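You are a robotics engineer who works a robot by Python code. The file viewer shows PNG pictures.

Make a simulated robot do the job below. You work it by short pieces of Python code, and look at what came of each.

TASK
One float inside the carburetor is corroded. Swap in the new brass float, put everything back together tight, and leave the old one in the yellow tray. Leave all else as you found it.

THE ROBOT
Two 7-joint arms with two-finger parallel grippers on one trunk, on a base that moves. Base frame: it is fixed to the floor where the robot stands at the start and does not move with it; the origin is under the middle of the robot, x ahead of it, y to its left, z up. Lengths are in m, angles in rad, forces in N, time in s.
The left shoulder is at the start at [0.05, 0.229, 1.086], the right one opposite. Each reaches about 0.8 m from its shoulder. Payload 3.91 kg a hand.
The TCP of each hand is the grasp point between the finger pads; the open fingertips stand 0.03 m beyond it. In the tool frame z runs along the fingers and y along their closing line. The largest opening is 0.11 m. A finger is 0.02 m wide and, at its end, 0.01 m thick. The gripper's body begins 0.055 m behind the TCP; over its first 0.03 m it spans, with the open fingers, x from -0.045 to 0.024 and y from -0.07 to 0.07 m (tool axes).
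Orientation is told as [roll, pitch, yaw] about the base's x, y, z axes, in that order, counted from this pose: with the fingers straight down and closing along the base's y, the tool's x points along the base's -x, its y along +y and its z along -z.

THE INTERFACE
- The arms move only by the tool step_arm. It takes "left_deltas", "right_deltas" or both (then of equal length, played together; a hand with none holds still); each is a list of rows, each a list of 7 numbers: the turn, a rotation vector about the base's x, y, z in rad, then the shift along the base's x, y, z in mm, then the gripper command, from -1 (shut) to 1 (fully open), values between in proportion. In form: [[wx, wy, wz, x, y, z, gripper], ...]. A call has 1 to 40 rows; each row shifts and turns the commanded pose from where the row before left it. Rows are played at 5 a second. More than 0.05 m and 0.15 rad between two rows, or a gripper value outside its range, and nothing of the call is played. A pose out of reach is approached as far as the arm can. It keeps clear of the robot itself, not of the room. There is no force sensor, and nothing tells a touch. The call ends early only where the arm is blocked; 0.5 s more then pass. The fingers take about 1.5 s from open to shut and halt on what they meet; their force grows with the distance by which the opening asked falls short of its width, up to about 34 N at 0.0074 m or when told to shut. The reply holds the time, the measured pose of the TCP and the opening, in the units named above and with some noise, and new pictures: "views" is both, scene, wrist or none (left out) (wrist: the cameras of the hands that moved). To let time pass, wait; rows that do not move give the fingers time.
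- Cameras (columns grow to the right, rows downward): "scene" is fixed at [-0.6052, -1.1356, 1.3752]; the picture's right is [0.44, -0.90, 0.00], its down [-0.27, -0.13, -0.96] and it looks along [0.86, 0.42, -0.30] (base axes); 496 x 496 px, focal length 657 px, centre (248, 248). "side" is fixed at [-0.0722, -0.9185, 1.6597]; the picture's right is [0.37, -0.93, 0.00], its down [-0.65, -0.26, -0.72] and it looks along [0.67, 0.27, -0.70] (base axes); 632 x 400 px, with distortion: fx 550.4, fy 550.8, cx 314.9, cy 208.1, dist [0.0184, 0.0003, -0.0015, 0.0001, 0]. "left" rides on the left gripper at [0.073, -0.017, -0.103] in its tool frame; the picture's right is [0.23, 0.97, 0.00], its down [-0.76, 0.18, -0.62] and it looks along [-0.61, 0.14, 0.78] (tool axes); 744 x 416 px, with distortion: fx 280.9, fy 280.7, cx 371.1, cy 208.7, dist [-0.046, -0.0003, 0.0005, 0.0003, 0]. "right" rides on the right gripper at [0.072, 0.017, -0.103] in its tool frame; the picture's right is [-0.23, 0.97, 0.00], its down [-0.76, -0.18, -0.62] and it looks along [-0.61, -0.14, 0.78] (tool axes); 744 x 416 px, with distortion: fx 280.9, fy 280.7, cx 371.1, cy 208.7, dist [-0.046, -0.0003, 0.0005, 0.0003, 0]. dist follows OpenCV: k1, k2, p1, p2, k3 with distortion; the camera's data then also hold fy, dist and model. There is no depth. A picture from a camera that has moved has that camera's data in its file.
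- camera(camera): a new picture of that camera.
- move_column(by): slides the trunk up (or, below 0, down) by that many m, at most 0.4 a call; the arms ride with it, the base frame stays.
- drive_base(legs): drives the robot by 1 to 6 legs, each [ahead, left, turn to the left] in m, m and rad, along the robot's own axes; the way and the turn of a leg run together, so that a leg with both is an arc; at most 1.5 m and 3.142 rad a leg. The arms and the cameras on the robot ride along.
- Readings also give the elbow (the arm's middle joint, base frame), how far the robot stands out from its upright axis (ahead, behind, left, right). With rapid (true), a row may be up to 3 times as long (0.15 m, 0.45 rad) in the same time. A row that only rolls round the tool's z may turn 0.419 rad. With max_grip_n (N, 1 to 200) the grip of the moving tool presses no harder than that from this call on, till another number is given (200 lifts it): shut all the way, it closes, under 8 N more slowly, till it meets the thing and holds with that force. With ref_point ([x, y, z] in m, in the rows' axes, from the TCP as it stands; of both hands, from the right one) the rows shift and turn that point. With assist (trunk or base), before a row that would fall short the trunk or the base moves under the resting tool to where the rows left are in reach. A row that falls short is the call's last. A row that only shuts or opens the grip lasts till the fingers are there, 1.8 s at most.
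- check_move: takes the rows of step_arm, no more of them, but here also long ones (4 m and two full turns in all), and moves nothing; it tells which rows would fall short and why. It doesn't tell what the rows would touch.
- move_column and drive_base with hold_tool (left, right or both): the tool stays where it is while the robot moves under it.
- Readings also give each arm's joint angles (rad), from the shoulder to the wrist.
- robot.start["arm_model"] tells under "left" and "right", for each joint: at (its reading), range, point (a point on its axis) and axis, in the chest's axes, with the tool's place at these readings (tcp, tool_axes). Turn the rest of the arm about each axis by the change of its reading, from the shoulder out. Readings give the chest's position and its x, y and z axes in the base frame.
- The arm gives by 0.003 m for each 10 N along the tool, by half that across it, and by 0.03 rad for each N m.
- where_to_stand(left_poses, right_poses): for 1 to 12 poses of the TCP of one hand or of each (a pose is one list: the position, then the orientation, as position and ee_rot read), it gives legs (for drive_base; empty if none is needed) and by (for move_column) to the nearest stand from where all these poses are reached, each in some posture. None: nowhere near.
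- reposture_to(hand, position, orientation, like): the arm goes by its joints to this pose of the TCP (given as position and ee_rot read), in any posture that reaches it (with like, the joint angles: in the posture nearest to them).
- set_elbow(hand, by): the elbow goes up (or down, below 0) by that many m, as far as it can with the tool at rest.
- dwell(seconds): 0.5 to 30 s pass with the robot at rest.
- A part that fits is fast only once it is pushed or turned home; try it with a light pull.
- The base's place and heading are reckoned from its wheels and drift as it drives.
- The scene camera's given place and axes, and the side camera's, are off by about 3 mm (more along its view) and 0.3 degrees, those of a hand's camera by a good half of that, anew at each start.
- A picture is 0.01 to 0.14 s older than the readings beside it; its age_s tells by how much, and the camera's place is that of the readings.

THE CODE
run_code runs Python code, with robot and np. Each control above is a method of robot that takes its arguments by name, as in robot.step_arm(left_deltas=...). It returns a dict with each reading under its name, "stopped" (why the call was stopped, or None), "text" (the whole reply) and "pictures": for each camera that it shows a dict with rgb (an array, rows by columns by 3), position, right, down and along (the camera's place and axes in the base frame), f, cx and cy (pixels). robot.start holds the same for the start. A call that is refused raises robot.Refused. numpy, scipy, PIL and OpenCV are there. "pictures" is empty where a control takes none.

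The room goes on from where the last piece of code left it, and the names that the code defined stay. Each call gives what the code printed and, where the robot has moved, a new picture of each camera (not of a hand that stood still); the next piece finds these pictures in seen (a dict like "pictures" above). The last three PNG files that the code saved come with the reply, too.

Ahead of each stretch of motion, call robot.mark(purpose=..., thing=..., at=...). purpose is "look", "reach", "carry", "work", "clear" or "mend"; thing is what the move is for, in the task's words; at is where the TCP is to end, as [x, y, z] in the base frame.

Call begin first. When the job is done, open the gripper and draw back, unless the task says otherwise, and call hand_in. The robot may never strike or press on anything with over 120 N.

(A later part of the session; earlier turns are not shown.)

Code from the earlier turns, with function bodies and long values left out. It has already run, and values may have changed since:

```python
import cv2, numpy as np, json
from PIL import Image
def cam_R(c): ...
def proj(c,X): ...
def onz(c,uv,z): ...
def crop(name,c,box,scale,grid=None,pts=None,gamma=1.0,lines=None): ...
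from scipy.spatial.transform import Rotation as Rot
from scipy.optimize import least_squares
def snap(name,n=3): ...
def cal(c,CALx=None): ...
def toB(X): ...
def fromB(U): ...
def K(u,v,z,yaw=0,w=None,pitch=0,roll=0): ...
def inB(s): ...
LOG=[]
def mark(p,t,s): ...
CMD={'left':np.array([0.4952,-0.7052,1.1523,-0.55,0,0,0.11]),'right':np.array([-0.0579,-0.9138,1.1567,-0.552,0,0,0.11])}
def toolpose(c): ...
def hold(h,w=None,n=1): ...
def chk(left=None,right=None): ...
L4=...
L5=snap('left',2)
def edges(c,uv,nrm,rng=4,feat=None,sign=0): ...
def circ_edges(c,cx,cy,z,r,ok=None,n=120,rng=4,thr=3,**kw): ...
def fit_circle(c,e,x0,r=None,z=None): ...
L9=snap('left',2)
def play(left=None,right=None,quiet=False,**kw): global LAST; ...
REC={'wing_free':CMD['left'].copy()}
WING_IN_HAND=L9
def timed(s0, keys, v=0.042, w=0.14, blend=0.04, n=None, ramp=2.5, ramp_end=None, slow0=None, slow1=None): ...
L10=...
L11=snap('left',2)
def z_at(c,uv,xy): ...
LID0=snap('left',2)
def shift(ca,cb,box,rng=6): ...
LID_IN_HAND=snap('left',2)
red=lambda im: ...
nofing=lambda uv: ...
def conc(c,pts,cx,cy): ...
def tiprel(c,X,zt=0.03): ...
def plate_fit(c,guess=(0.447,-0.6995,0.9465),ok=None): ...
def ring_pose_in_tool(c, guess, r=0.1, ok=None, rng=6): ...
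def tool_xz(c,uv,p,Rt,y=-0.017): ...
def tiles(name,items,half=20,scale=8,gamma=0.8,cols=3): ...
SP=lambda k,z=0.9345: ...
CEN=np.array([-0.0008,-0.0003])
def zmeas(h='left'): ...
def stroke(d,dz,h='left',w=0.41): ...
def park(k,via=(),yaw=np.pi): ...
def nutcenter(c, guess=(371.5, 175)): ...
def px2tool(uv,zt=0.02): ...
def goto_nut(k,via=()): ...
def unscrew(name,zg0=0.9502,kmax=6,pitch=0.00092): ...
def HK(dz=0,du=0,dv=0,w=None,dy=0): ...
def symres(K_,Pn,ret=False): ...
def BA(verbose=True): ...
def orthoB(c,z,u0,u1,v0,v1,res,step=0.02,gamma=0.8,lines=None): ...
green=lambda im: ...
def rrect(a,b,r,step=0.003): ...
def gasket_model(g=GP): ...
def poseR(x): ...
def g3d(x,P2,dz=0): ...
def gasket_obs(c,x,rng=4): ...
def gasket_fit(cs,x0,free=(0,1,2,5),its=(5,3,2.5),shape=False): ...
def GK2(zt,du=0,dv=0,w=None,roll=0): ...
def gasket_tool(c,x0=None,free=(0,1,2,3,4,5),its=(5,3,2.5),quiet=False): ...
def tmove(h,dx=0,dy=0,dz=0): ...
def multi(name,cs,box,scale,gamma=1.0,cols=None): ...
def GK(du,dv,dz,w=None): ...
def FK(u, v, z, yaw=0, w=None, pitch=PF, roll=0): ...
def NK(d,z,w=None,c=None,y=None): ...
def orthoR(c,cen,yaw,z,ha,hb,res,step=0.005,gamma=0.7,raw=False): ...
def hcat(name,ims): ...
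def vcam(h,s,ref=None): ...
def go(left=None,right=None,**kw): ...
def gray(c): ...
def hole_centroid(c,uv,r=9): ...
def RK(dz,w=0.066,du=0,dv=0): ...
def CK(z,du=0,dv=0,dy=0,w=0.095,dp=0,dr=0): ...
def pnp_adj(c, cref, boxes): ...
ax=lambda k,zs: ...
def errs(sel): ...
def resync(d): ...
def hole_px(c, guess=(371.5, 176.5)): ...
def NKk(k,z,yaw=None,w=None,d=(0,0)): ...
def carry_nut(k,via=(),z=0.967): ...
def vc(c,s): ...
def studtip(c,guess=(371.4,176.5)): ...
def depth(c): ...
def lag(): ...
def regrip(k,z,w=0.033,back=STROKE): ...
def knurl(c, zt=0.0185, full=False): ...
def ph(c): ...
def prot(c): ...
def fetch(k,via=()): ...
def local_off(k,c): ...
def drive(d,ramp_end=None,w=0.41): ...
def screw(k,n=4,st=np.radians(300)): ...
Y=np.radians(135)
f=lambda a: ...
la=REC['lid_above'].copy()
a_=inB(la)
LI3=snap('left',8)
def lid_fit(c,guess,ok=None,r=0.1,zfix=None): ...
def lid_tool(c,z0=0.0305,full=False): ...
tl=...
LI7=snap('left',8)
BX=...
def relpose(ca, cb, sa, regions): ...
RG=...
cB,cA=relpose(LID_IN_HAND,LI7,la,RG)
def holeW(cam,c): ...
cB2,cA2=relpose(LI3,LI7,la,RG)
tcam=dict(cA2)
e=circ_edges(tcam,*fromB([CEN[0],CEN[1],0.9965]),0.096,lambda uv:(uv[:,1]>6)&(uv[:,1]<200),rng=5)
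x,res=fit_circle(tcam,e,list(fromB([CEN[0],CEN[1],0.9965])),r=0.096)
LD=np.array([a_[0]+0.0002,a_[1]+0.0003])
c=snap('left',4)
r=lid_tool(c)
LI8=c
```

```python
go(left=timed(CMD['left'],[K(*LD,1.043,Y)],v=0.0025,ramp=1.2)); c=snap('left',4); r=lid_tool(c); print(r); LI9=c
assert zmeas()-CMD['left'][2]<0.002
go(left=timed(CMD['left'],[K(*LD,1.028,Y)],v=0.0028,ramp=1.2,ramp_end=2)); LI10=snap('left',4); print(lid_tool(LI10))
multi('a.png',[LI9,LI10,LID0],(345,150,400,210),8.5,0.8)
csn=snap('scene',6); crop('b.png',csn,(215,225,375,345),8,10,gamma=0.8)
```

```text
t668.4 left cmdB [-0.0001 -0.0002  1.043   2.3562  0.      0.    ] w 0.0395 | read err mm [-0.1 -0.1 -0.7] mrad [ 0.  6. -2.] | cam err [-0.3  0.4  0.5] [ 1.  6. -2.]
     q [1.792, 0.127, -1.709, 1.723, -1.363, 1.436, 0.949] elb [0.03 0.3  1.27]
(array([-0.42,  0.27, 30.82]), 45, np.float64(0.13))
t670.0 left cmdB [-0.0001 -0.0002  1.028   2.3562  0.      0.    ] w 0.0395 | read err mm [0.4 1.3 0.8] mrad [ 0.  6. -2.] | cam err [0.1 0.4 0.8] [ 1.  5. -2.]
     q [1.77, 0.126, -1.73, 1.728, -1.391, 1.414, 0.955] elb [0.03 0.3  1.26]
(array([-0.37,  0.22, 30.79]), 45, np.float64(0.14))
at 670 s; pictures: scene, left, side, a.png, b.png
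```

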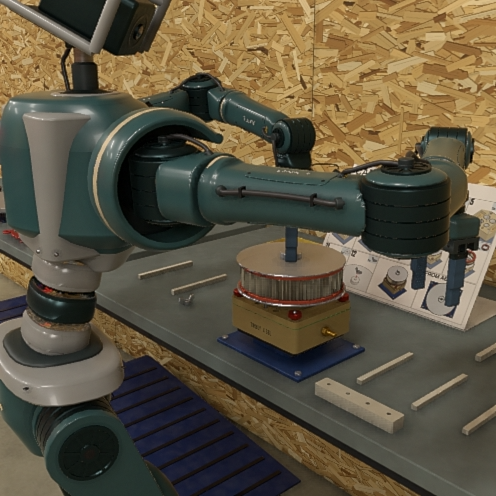

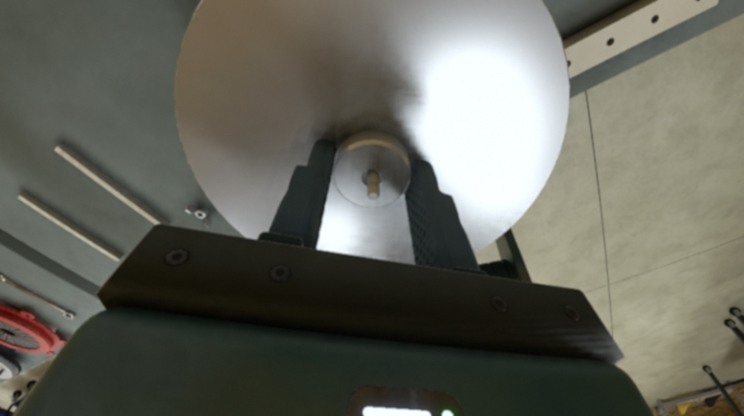

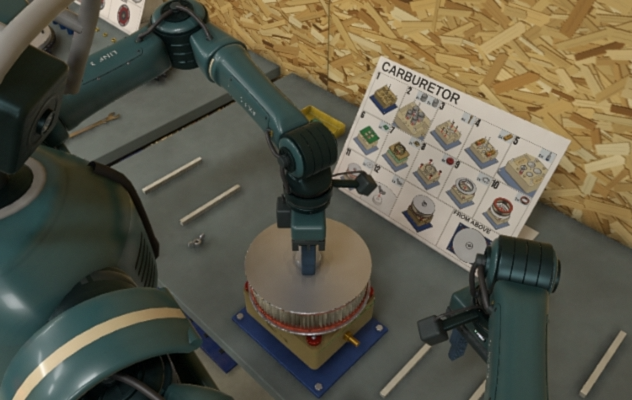

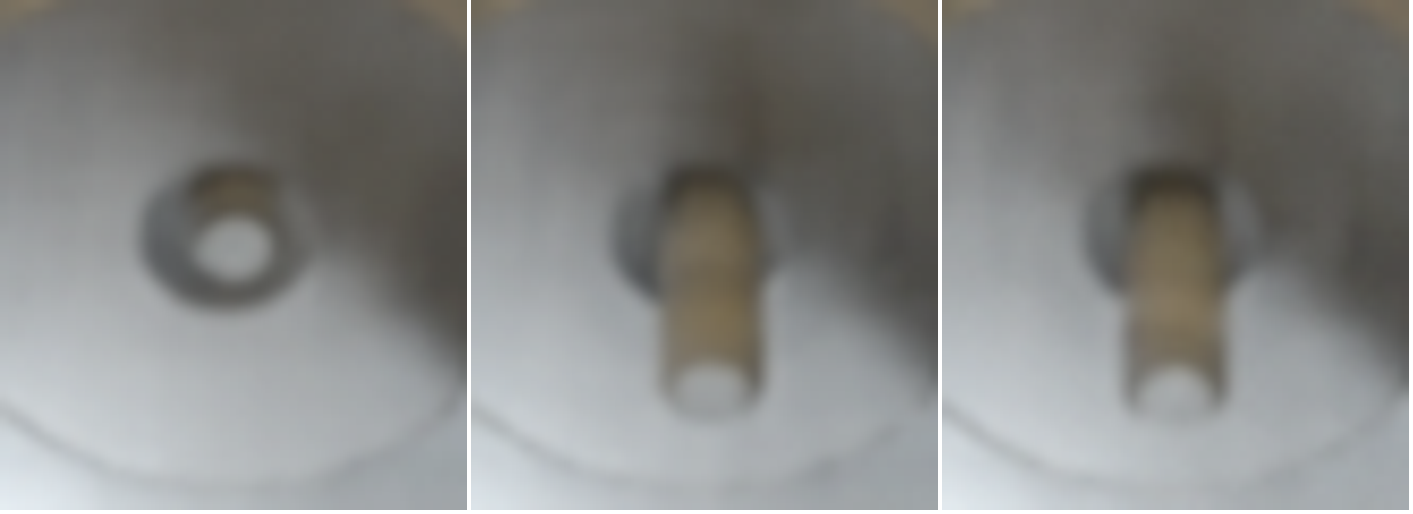

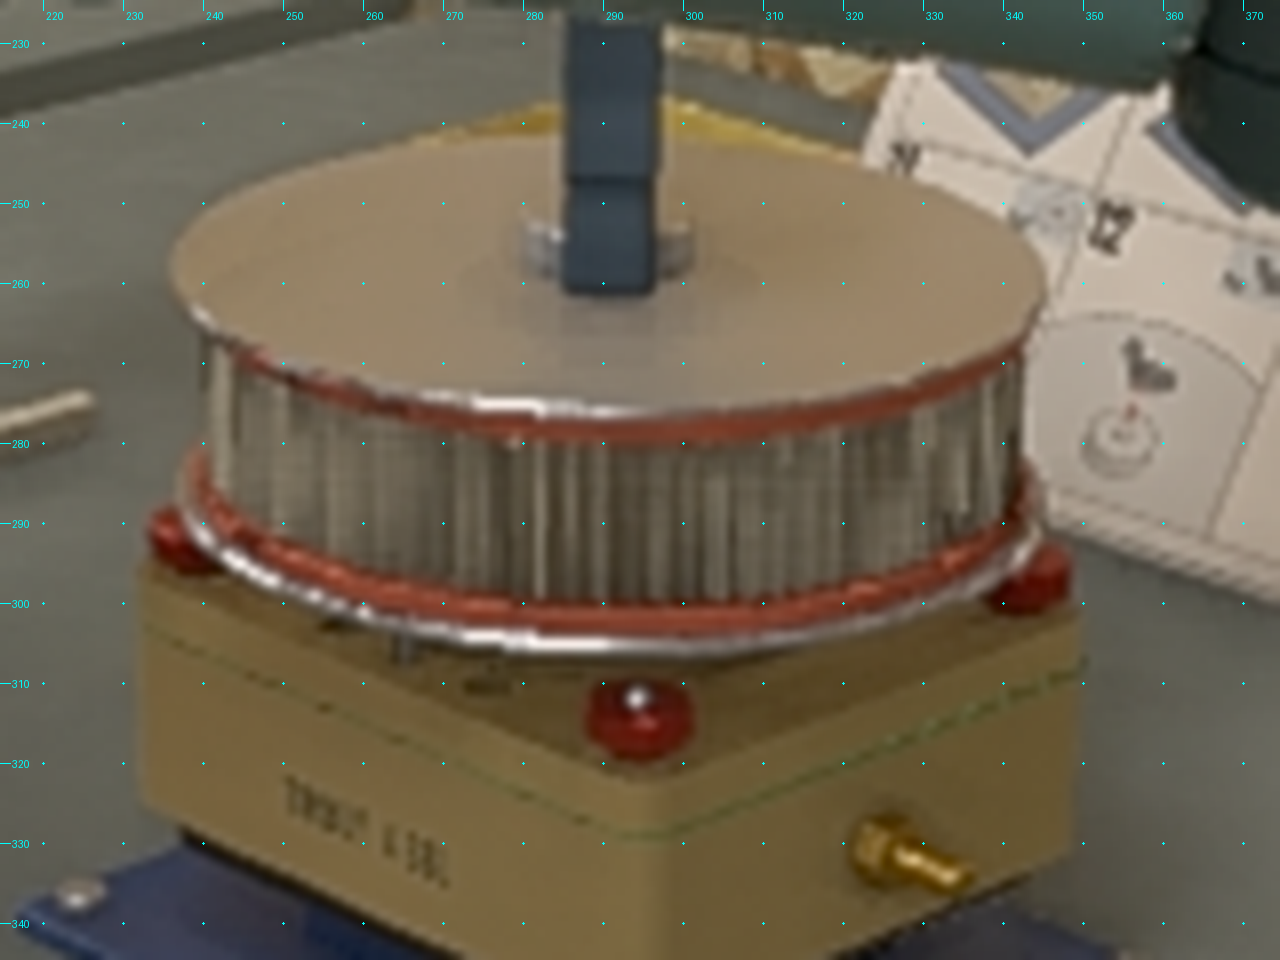

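```python
mark('clear','lid',K(*LD,1.07))
go(left=hold('left',0.056,2),quiet=True); LI11=snap('left',4); print(lid_tool(LI11))
wr=REC['wing_rest'].copy(); w_=inB(wr)
keys=[K(*LD,1.078,Y+0.02,0.056),K(-0.015,0.20,1.06,np.radians(170),0.035),K(w_[0],w_[1],0.95,np.pi,0.028),K(w_[0],w_[1],0.8555,np.pi,0.028)]
tl=timed(CMD['left'],keys,v=0.04,blend=[0.015,0.04,0.03],slow0=(0.008,0.008),slow1=(0.02,0.007))
print(len(tl))
for s in tl:
    q=inB(s); d=np.hypot(q[0]-CEN[0],q[1]-CEN[1])
    assert not (q[2]-0.03<1.031 and 0.008<d<0.06) and not (q[2]-0.03<1.005 and 0.01<d<0.19),(q,d)
mark('reach','wing nut',wr); go(left=tl); W1=snap('left',6)
Ln=[n for n in globals() if n[0]=='L' and n[1:].isdigit()]; print(Ln)
ims=[(n,globals()[n]) for n in Ln if isinstance(globals()[n],dict) and globals()[n].get('name')=='left']
print([(n,toB(toolpose(c)[0]).round(4)) for n,c in ims])
multi('a.png',[c for n,c in ims]+[WING_IN_HAND,W1],(322,115,422,235),2.9,0.8,cols=5)
```

```text
(array([-0.52,  0.46, 30.64]), 45, np.float64(0.12))
19
t674.9 left cmdB [-0.02    0.3     0.8555  3.1416  0.      0.    ] w 0.028 | read err mm [ 0.3  0.8 -0.1] mrad [-0.  3.  2.] | cam err [0.7 0.2 0.5] [1. 3. 3.]
     q [1.51, 1.08, -2.145, 2.244, -2.016, 1.112, 1.447] elb [-0.07  0.56  1.19]
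['L0', 'L1', 'L2', 'L3', 'L4', 'L5', 'L6', 'L7', 'L8', 'L9', 'L10', 'L11', 'L12', 'L13', 'L14', 'L15', 'L16', 'L17', 'L18', 'L19']
[('L1', array([0.0458, 0.0124, 1.152 ])), ('L2', array([0.0153, 0.0043, 1.1042])), ('L3', array([0.0159, 0.0045, 1.1048])), ('L4', array([-0.0011, -0.0006,  1.0411])), ('L5', array([-0.0005, -0.0005,  1.0412])), ('L6', array([-0.0004, -0.0005,  1.0425])), ('L7', array([-0.0005, -0.0003,  1.0436])), ('L8', array([-0.0005,  0.0006,  1.0445])), ('L9', array([-0.0006, -0.    ,  1.0519])), ('L10', array([-0.0201,  0.2999,  0.8584])), ('L11', array([-0.0195,  0.2989,  0.8564])), ('L12', array([-0.0012,  0.0001,  1.0292])), ('L13', array([-0.0001, -0.0002,  1.082 ])), ('L14', array([-0.0015, -0.0001,  1.0353])), ('L15', array([0.1642, 0.2329, 0.8535])), ('L16', array([0.0591, 0.0595, 1.0502])), ('L17', array([0.0497, 0.0486, 1.0095])), ('L18', array([0.0479, 0.0501, 0.9894])), ('L19', array([0.0479, 0.0486, 0.9766]))]
at 675 s; pictures: scene, left, side, a.png
```

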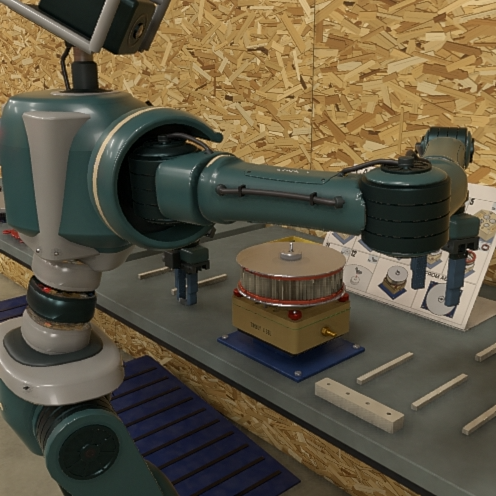

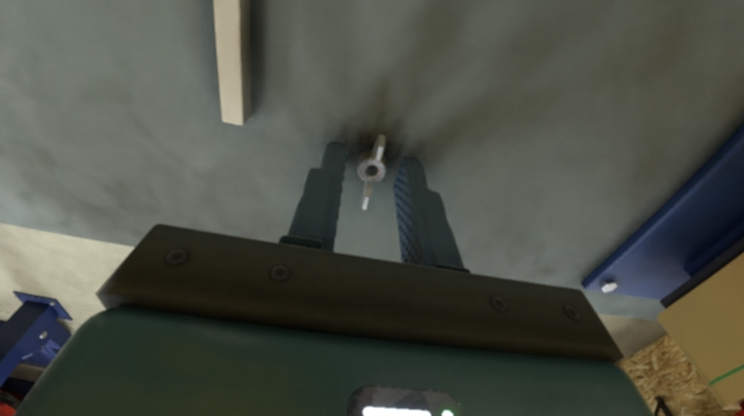

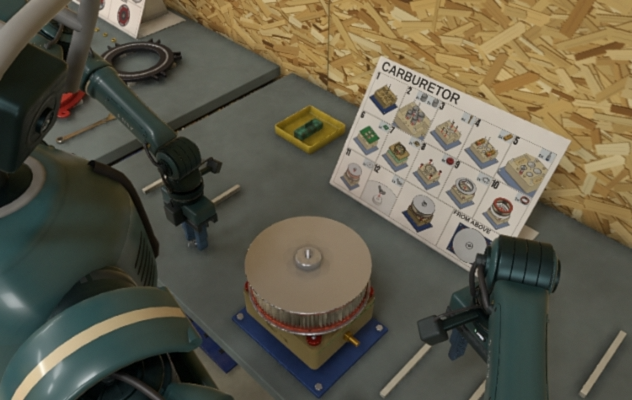

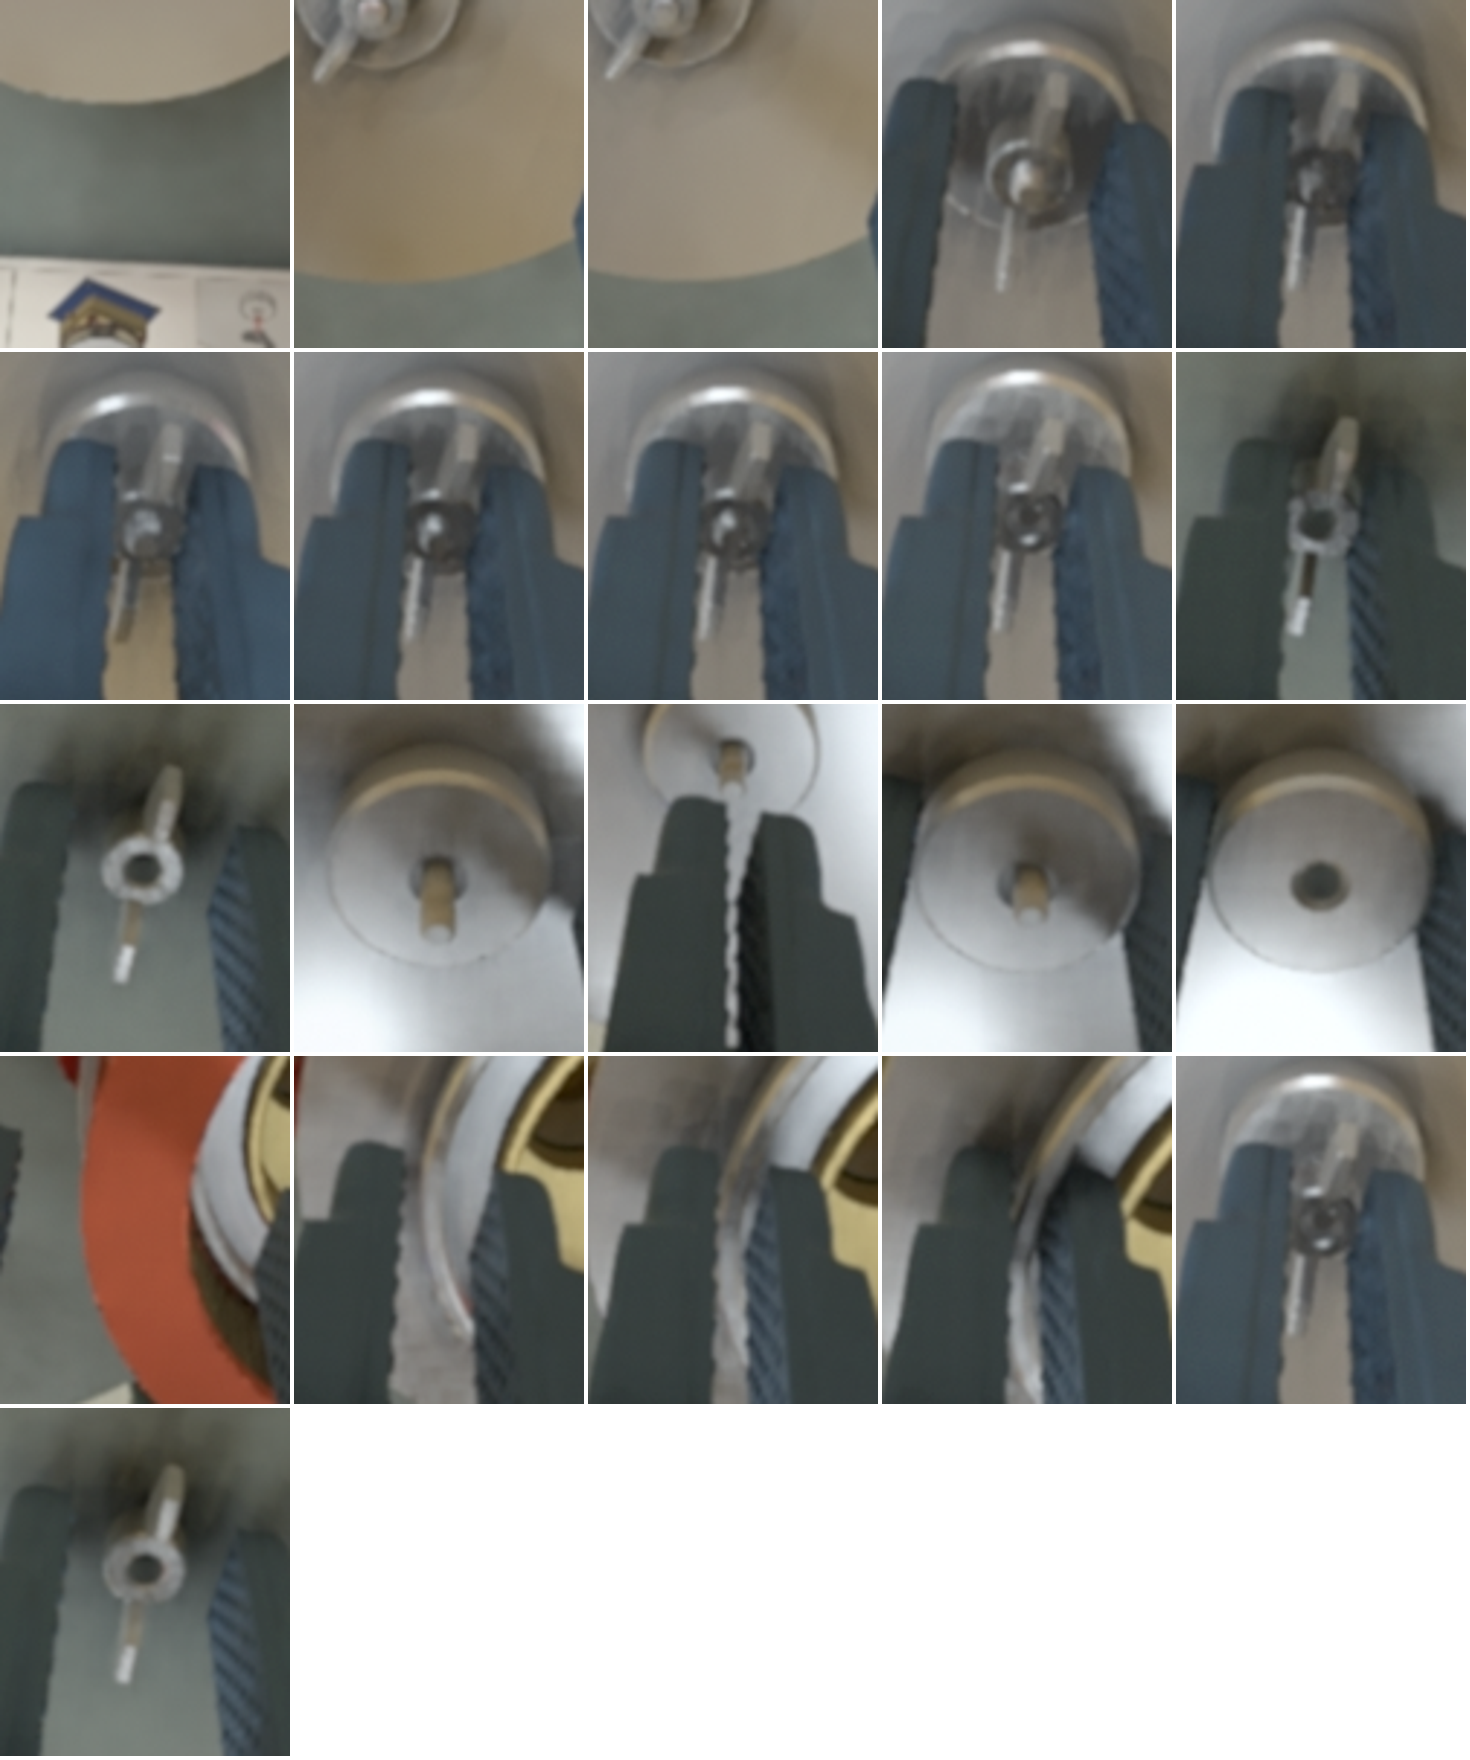

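```python
def bore(c,guess,r=5.0):
    I=c['rgb'].astype(float).mean(-1); g=np.array(guess,float)
    for it in range(3):
        a=np.radians(np.arange(0,360,15)); nr=np.c_[np.cos(a),np.sin(a)]; e,s=edges(c,g+nr*[r*1.1,r*0.95],nr,rng=2.5,feat=lambda im:im.mean(-1),sign=1)
        m=s>np.percentile(s,25); o=least_squares(lambda x:np.hypot((e[m,0]-x[0])/1.1,(e[m,1]-x[1])/0.95)-x[2],[*g,r],loss='soft_l1',f_scale=0.2); g=o.x[:2]
    return g.round(2),round(o.x[2],2)
for n,c,g in [('L10',L10,(371,174)),('L11',L11,(371,172.5)),('W1',W1,(371.5,170.5))]:
    b,r=bore(c,g); zt=toB(toolpose(c)[0])[2]; print(n,b,r,zt,[(px2tool(b,z)*1000).round(2) for z in (0.020,0.022,0.024)])
multi('a.png',[L4,L9,L10,L11,W1],(352,130,392,215),7.2,0.7)
# the hub's height from the side view of the nut on the bench
crop('b.png',LI3,(190,185,230,215),24,5,gamma=0.8,pts=proj(cal(LI3),fromB(np.array([[-0.0195,0.2995,z] for z in (0.821,0.831,0.835,0.841)]))))
```

```text
L10 [370.11 174.03] 5.86 0.8584193999430102 [array([ 0.22, -0.55, 20.  ]), array([-0.97, -0.28, 22.  ]), array([-2.16, -0.02, 24.  ])]
L11 [370.63 171.98] 6.12 0.8563679722796822 [array([ 1.45, -0.56, 20.  ]), array([ 0.28, -0.29, 22.  ]), array([-0.89, -0.03, 24.  ])]
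W1 [371.75 170.13] 5.44 0.8560321591449885 [array([ 2.62, -0.25, 20.  ]), array([ 1.47,  0.02, 22.  ]), array([ 0.32,  0.29, 24.  ])]
at 675 s; pictures: a.png, b.png
```

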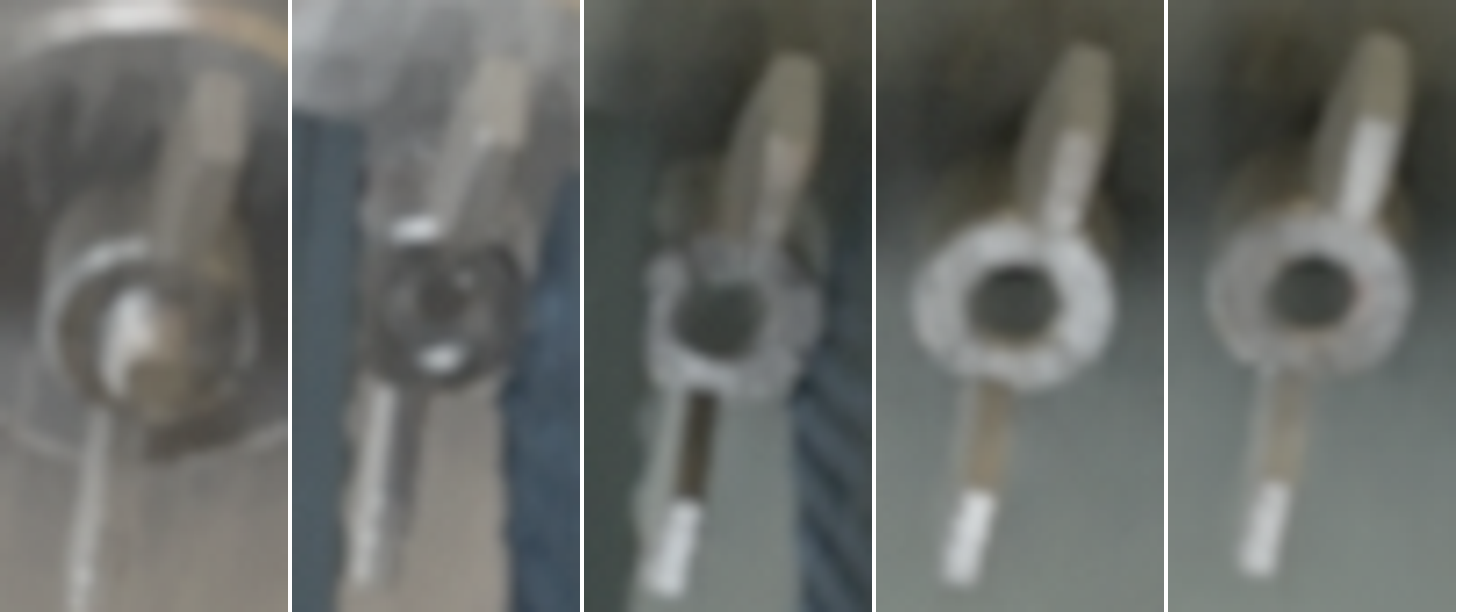

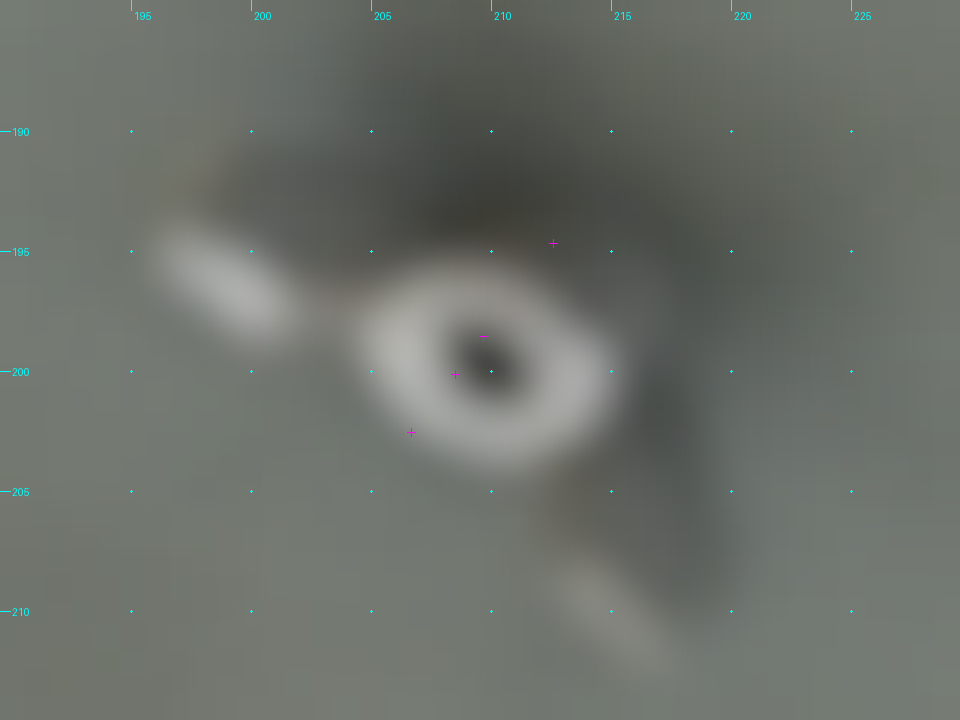

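```python
import inspect
print(CMD, inB(CMD['left']))
```

```text
{'left': array([ 0.5403, -0.4137,  0.8555,  2.7594,  0.    ,  0.    ,  0.028 ]), 'right': array([ 0.3351, -0.9779,  1.04  , -0.6822,  0.    ,  0.    ,  0.066 ])} [-0.02    0.3     0.8555  3.1416  0.      0.      0.028 ]
at 675 s; pictures: none, as the robot has not moved
```

```python
W2=snap('left',3)
multi('a.png',[W2,L10,L11,L9,L5,L4],(290,110,450,250),3,cols=3)
Image.fromarray(W2['rgb']).save('b.png')
S=snap('side',3); Image.fromarray(S['rgb']).resize((1264,800),Image.BICUBIC).save('c.png')
print(bore(W2,(371.7,170)), toB(W2['tcp']))
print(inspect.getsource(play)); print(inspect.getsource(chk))
```

```text
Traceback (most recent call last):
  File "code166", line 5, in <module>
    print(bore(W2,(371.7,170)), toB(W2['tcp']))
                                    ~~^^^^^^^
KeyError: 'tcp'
at 675 s; pictures: a.png, b.png, c.png
```

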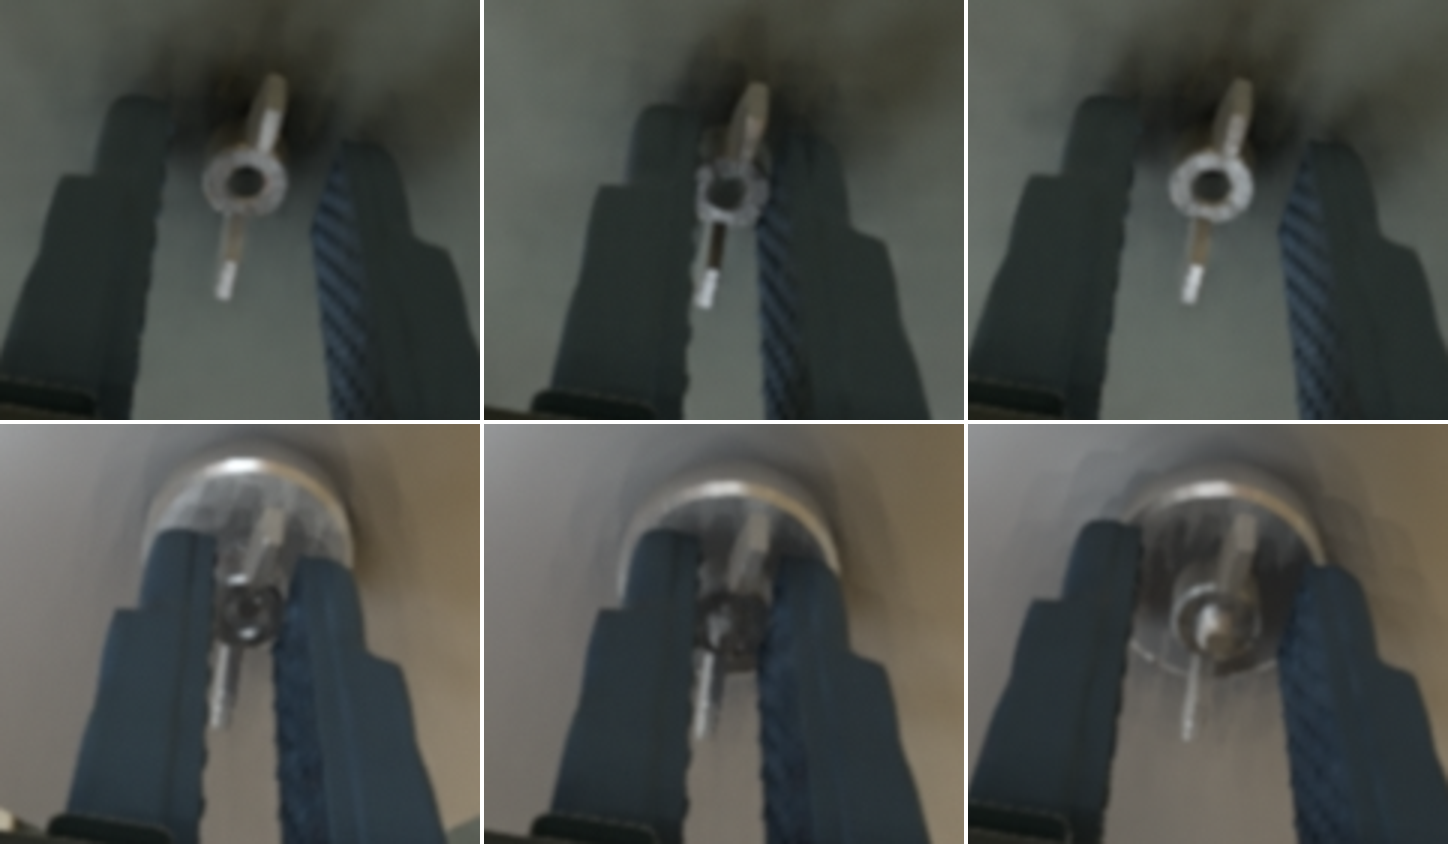

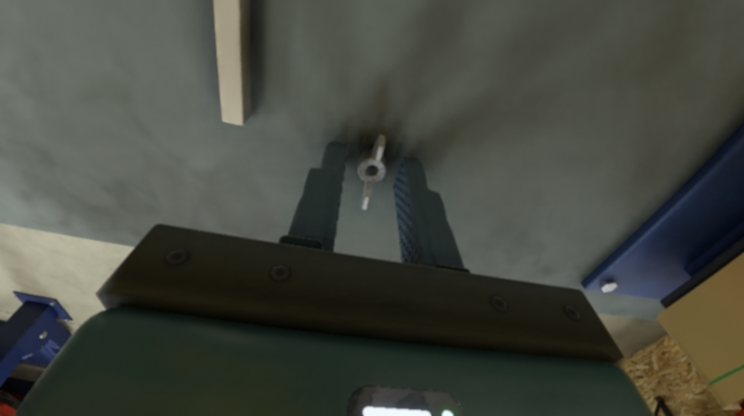

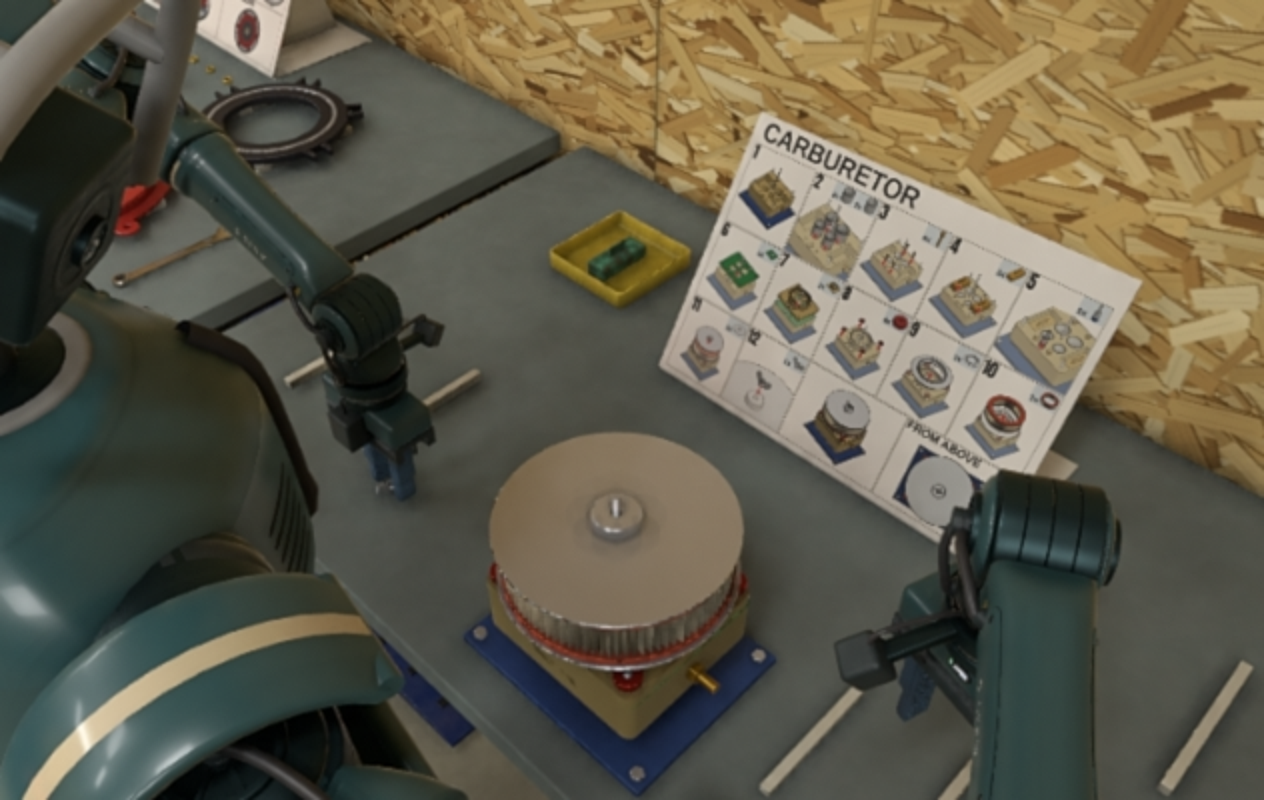

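```python
print(bore(W2,(371.7,170)))
for zt in (0.0215,0.0225,0.0235): print(zt,(px2tool(bore(W2,(371.7,170))[0],zt)*1000).round(2))
for zt in (0.019,0.020,0.021): print('L10',zt,(px2tool((370.1,174.0),zt)*1000).round(2))
g=K(-0.0191,0.30,0.8525,np.pi,0.024)
mark('reach','wing nut',g)
p=timed(CMD['left'],[g],v=0.003,ramp=1)
r=go(left=np.vstack([p,np.repeat(np.r_[g[:6],0.0][None],1,0)]))
r=go(left=hold('left',n=2))
W3=snap('left',3); print(bore(W3,(370.5,174)))
multi('a.png',[W2,W3,L10],(290,110,450,250),3,cols=3)
```

```text
(array([371.71, 170.11]), np.float64(5.43))
0.0215 [ 1.76 -0.07 21.5 ]
0.0225 [ 1.19  0.06 22.5 ]
0.0235 [ 0.61  0.2  23.5 ]
L10 0.019 [ 0.83 -0.69 19.  ]
L10 0.02 [ 0.23 -0.56 20.  ]
L10 0.021 [-0.36 -0.42 21.  ]
t676.2 left cmdB [-0.0191  0.3     0.8525  3.1416  0.      0.    ] w 0.013 | read err mm [ 0.2 -0.3  1.1] mrad [2. 3. 2.] | cam err [0.4 0.2 0.5] [2. 3. 2.]
     q [1.499, 1.073, -2.145, 2.236, -2.021, 1.107, 1.45] elb [-0.07  0.56  1.18]
t676.7 left cmdB [-0.0191  0.3     0.8525  3.1416  0.      0.    ] w 0.013 | read err mm [ 0.2 -0.3  1.1] mrad [-0.  3.  2.] | cam err [0.4 0.  0.5] [2. 3. 2.]
     q [1.501, 1.073, -2.145, 2.236, -2.021, 1.107, 1.45] elb [-0.07  0.56  1.18]
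(array([370.26, 175.1 ]), np.float64(6.19))
at 677 s; pictures: scene, left, side, a.png
```

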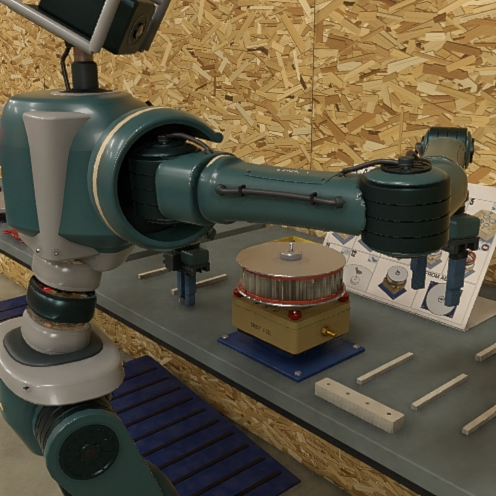

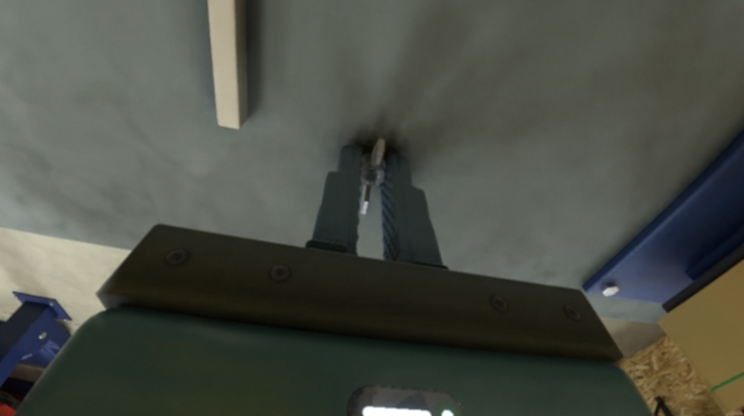

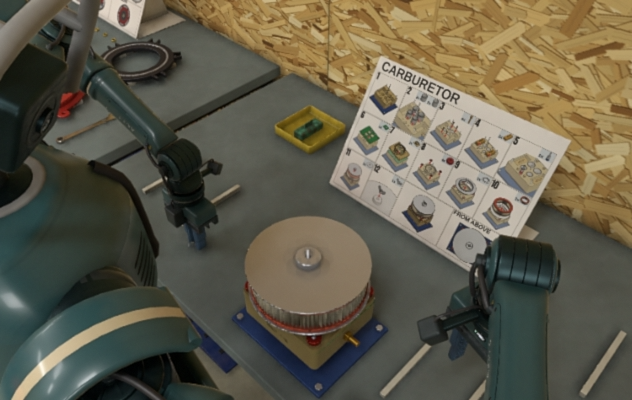

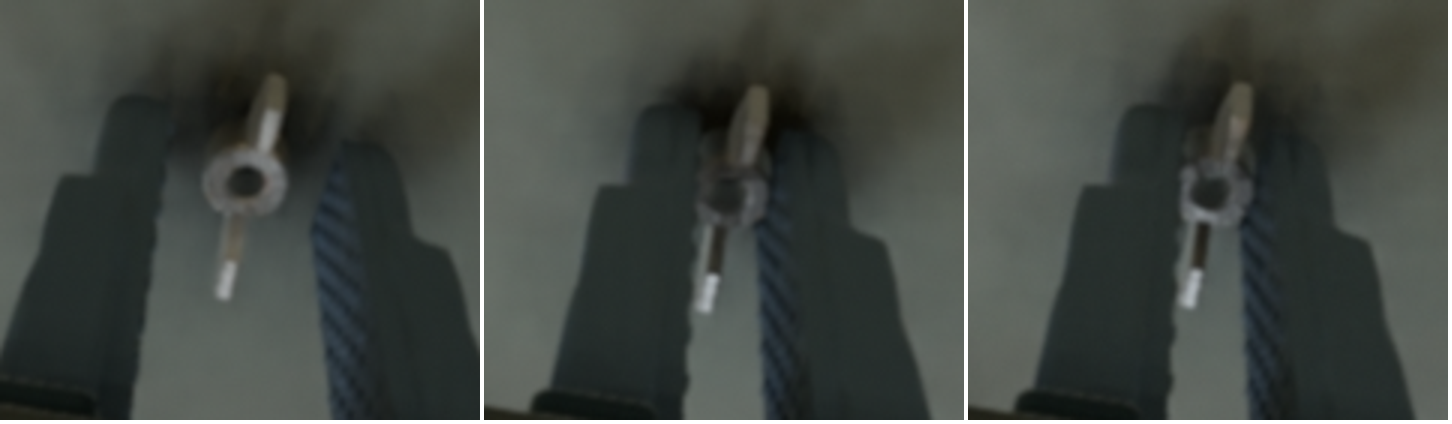

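```python
for t,d in LOG[:45]:
    if 'left' in d: print(round(t,1),inB(d['left'][0]).round(4), ((d['left'][1]-d['left'][0])[:3]*1000).round(1))
g=K(-0.0008,-0.0003,1.0635,np.radians(270))
keys=[K(-0.0191,0.30,0.90,np.pi),K(0.005,0.235,1.04,np.radians(205)),K(0.008,0.10,1.088,np.radians(245)),K(-0.0008,-0.0003,1.085,np.radians(270)),g]
p=timed(CMD['left'],keys,v=0.034,w=0.14,slow0=(0.008,0.006),slow1=(0.010,0.005))
print(len(p),chk(left=p))
for s in p: print(inB(s).round(3))
```

```text
7.9 [ 0.      0.      1.075  -1.5708  0.      0.      0.027 ] [16.4 -1.9 27.1]
17.8 [-0.0003 -0.      1.0435 -1.5708  0.      0.      0.027 ] [-0.2 -0.2 -2.7]
18.6 [-0.0008 -0.0003  1.0415 -1.5708  0.      0.      0.    ] [ 0.9 -0.3 -0.6]
20.8 [-0.0008 -0.0003  1.0415  0.      0.      0.      0.    ] [ 0.4 -0.6 -0.4]
23.9 [-0.0008 -0.0003  1.0445  4.7124  0.      0.      0.    ] [ 0.6 -0.2 -2.7]
24.6 [-0.0008 -0.0003  1.0445  4.7124  0.      0.      0.052 ] [0.9 1.  1.2]
28.4 [-0.0008 -0.0003  1.0425 -1.5708  0.      0.      0.052 ] [ 0.6 -0.2  0.1]
29.3 [-0.0008 -0.0003  1.0425 -1.5708  0.      0.      0.    ] [ 0.9 -0.2  0.1]
33.1 [-0.0008 -0.0003  1.0455  4.7124  0.      0.      0.    ] [ 1.   0.2 -0.8]
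33.8 [-0.0008 -0.0003  1.0455  4.7124  0.      0.      0.052 ] [0.9 0.2 2.4]
37.8 [-0.0008 -0.0003  1.0435 -1.5708  0.      0.      0.052 ] [0.8 0.5 1.8]
38.7 [-0.0008 -0.0003  1.0435 -1.5708  0.      0.      0.    ] [1.2 0.3 1.9]
42.5 [-0.0008 -0.0003  1.0465  4.7124  0.      0.      0.    ] [ 1.2  0.4 -0.2]
43.4 [-0.0008 -0.0003  1.0465  4.7124  0.      0.      0.052 ] [ 1.7 -0.   1.8]
47.2 [-0.0008 -0.0003  1.0445 -1.5708  0.      0.      0.052 ] [ 0.4 -0.4  1.8]
48.1 [-0.0008 -0.0003  1.0445 -1.5708  0.      0.      0.    ] [1.6 0.9 1.1]
51.9 [-0.0008 -0.0003  1.0475  4.7124  0.      0.      0.    ] [ 1.1  0.9 -0.2]
52.8 [-0.0008 -0.0003  1.0475  4.7124  0.      0.      0.052 ] [ 0.4 -0.4  3.2]
56.6 [-0.0008 -0.0003  1.0455 -1.5708  0.      0.      0.052 ] [ 1.2 -1.   3.3]
57.5 [-0.0008 -0.0003  1.0455 -1.5708  0.      0.      0.    ] [ 1.3 -0.8  3.2]
61.3 [-0.0008 -0.0003  1.0485  4.7124  0.      0.      0.    ] [ 0.2 -0.3  2.8]
65.8 [-0.02    0.3     0.858   3.1416  0.      0.      0.    ] [1.  0.7 0.3]
66.9 [-0.02    0.3     0.8555  3.1416  0.      0.      0.    ] [ 0.6 -0.3 -0.1]
67.5 [-0.02    0.3     0.8555  3.1416  0.      0.      0.028 ] [ 0.6 -0.4 -0.2]
71.2 [-0.0006 -0.0003  1.0305  2.3562  0.      0.      0.056 ] [0.6 0.4 0.4]
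72.0 [-0.0006 -0.0003  1.0305  2.3562  0.      0.      0.    ] [ 0.5  0.3 -0.6]
73.7 [-0.0006 -0.0003  1.0825  2.3562  0.      0.      0.    ] [ 1.  -0.  -0.7]
75.8 [-0.0003 -0.0005  1.0277  2.3562  0.      0.      0.056 ] [-0.1  1.3  0.5]
76.9 [-0.0003 -0.0005  1.0277  2.3562  0.      0.      0.    ] [-0.5  1.2  0.5]
78.2 [-0.0003 -0.0005  1.0357  2.3562  0.      0.      0.    ] [ 0.8  0.1 -0.7]
79.3 [-0.0003 -0.0005  1.0457  2.3562  0.      0.      0.    ] [ 0.1 -0.1  0.3]
80.3 [-0.0003 -0.0005  1.0557  2.3562  0.      0.      0.    ] [ 1.3  0.9 -0.6]
81.4 [-0.0003 -0.0005  1.0657  2.3562  0.      0.      0.    ] [ 2.  -0.4 -1.5]
86.0 [0.165  0.232  0.8525 2.3562 0.     0.     0.    ] [0.1 0.1 1.1]
86.8 [0.165  0.232  0.8525 2.3562 0.     0.     0.056 ] [ 0.1 -0.1  1.1]
89.6 [0.0587 0.0587 1.05   2.3562 0.     0.     0.046 ] [1.2 0.4 0.5]
91.1 [0.0583 0.0587 0.991  2.3562 0.     0.     0.046 ] [ 0.   0.3 -1.2]
92.6 [0.0583 0.0587 0.991  2.3562 0.     0.     0.    ] [-0.1  0.3 -1.3]
94.0 [0.0583 0.0587 1.011  2.3562 0.     0.     0.    ] [1.5 1.  0.3]
98.6 [0.2239 0.2907 0.8685 2.3562 0.     0.     0.    ] [ 1.   0.4 -0.4]
99.4 [0.2239 0.2907 0.8685 2.3562 0.     0.     0.046 ] [ 1.1  0.3 -0.3]
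102.6 [0.0488 0.0488 1.008  2.3562 0.     0.     0.014 ] [ 1.5 -1.3  1.3]
103.8 [0.0485 0.049  0.9885 2.3562 0.     0.     0.008 ] [1.5 0.2 0.5]
105.1 [0.0482 0.0485 0.9757 2.3562 0.     0.     0.008 ] [ 0.8 -0.6 -1.3]
105.7 [0.0482 0.0485 0.9757 2.3562 0.     0.     0.    ] [ 0.3 -0.7 -1.3]
21 True
[-0.019  0.3    0.855  3.142  0.     0.     0.   ]
[-0.019  0.3    0.861  3.142  0.     0.     0.   ]
[-0.019  0.3    0.874  3.142  0.     0.     0.   ]
[-0.018  0.297  0.897  3.16   0.     0.     0.   ]
[-0.014  0.287  0.928  3.229  0.     0.     0.   ]
[-0.009  0.273  0.957  3.32   0.     0.     0.   ]
[-0.004  0.26   0.986  3.411  0.     0.     0.   ]
[0.001 0.246 1.016 3.505 0.    0.    0.   ]
[0.005 0.225 1.04  3.626 0.    0.    0.   ]
[0.006 0.2   1.053 3.761 0.    0.    0.   ]
[0.006 0.173 1.062 3.896 0.    0.    0.   ]
[0.007 0.147 1.071 4.031 0.    0.    0.   ]
[0.008 0.121 1.08  4.166 0.    0.    0.   ]
[0.007 0.093 1.086 4.301 0.    0.    0.   ]
[0.005 0.063 1.087 4.436 0.    0.    0.   ]
[0.002 0.033 1.086 4.567 0.    0.    0.   ]
[0.    0.011 1.084 4.665 0.    0.    0.   ]
[-0.001  0.     1.076  4.711  0.     0.     0.   ]
[-0.001 -0.     1.071  4.712  0.     0.     0.   ]
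[-0.001 -0.     1.066  4.712  0.     0.     0.   ]
[-0.001 -0.     1.064  4.712  0.     0.     0.   ]
at 677 s; pictures: scene, side
```

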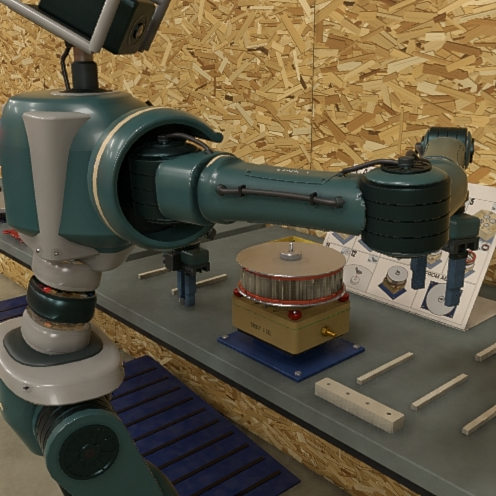

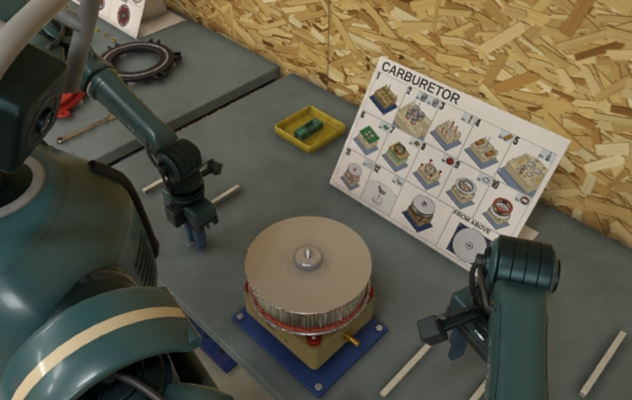

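```python
mark('carry','wing nut',g)
r=go(left=p)
W4=snap('left',3); print(bore(W4,(370.5,174)))
S4=snap('side',4); C4=snap('scene',4)
multi('a.png',[W3,W4,L9],(290,110,450,250),3,cols=3)
multi('b.png',[S4],(270,200,350,290),9,gamma=0.8)
multi('c.png',[C4],(255,195,325,270),10,gamma=0.8)
```

```text
t681.2 left cmdB [-0.0008 -0.0003  1.0635  4.7124  0.      0.    ] w 0.013 | read err mm [ 0.2  0.7 -0.6] mrad [ 3. -2.  6.] | cam err [ 0.5 -0.2  0.4] [ 6. -1.  5.]
     q [2.334, -0.066, -2.196, 1.723, -0.745, 0.977, 3.011] elb [-0.05  0.25  1.41]
(array([370.74, 175.19]), np.float64(3.97))
at 681 s; pictures: scene, left, side, a.png, b.png, c.png
```

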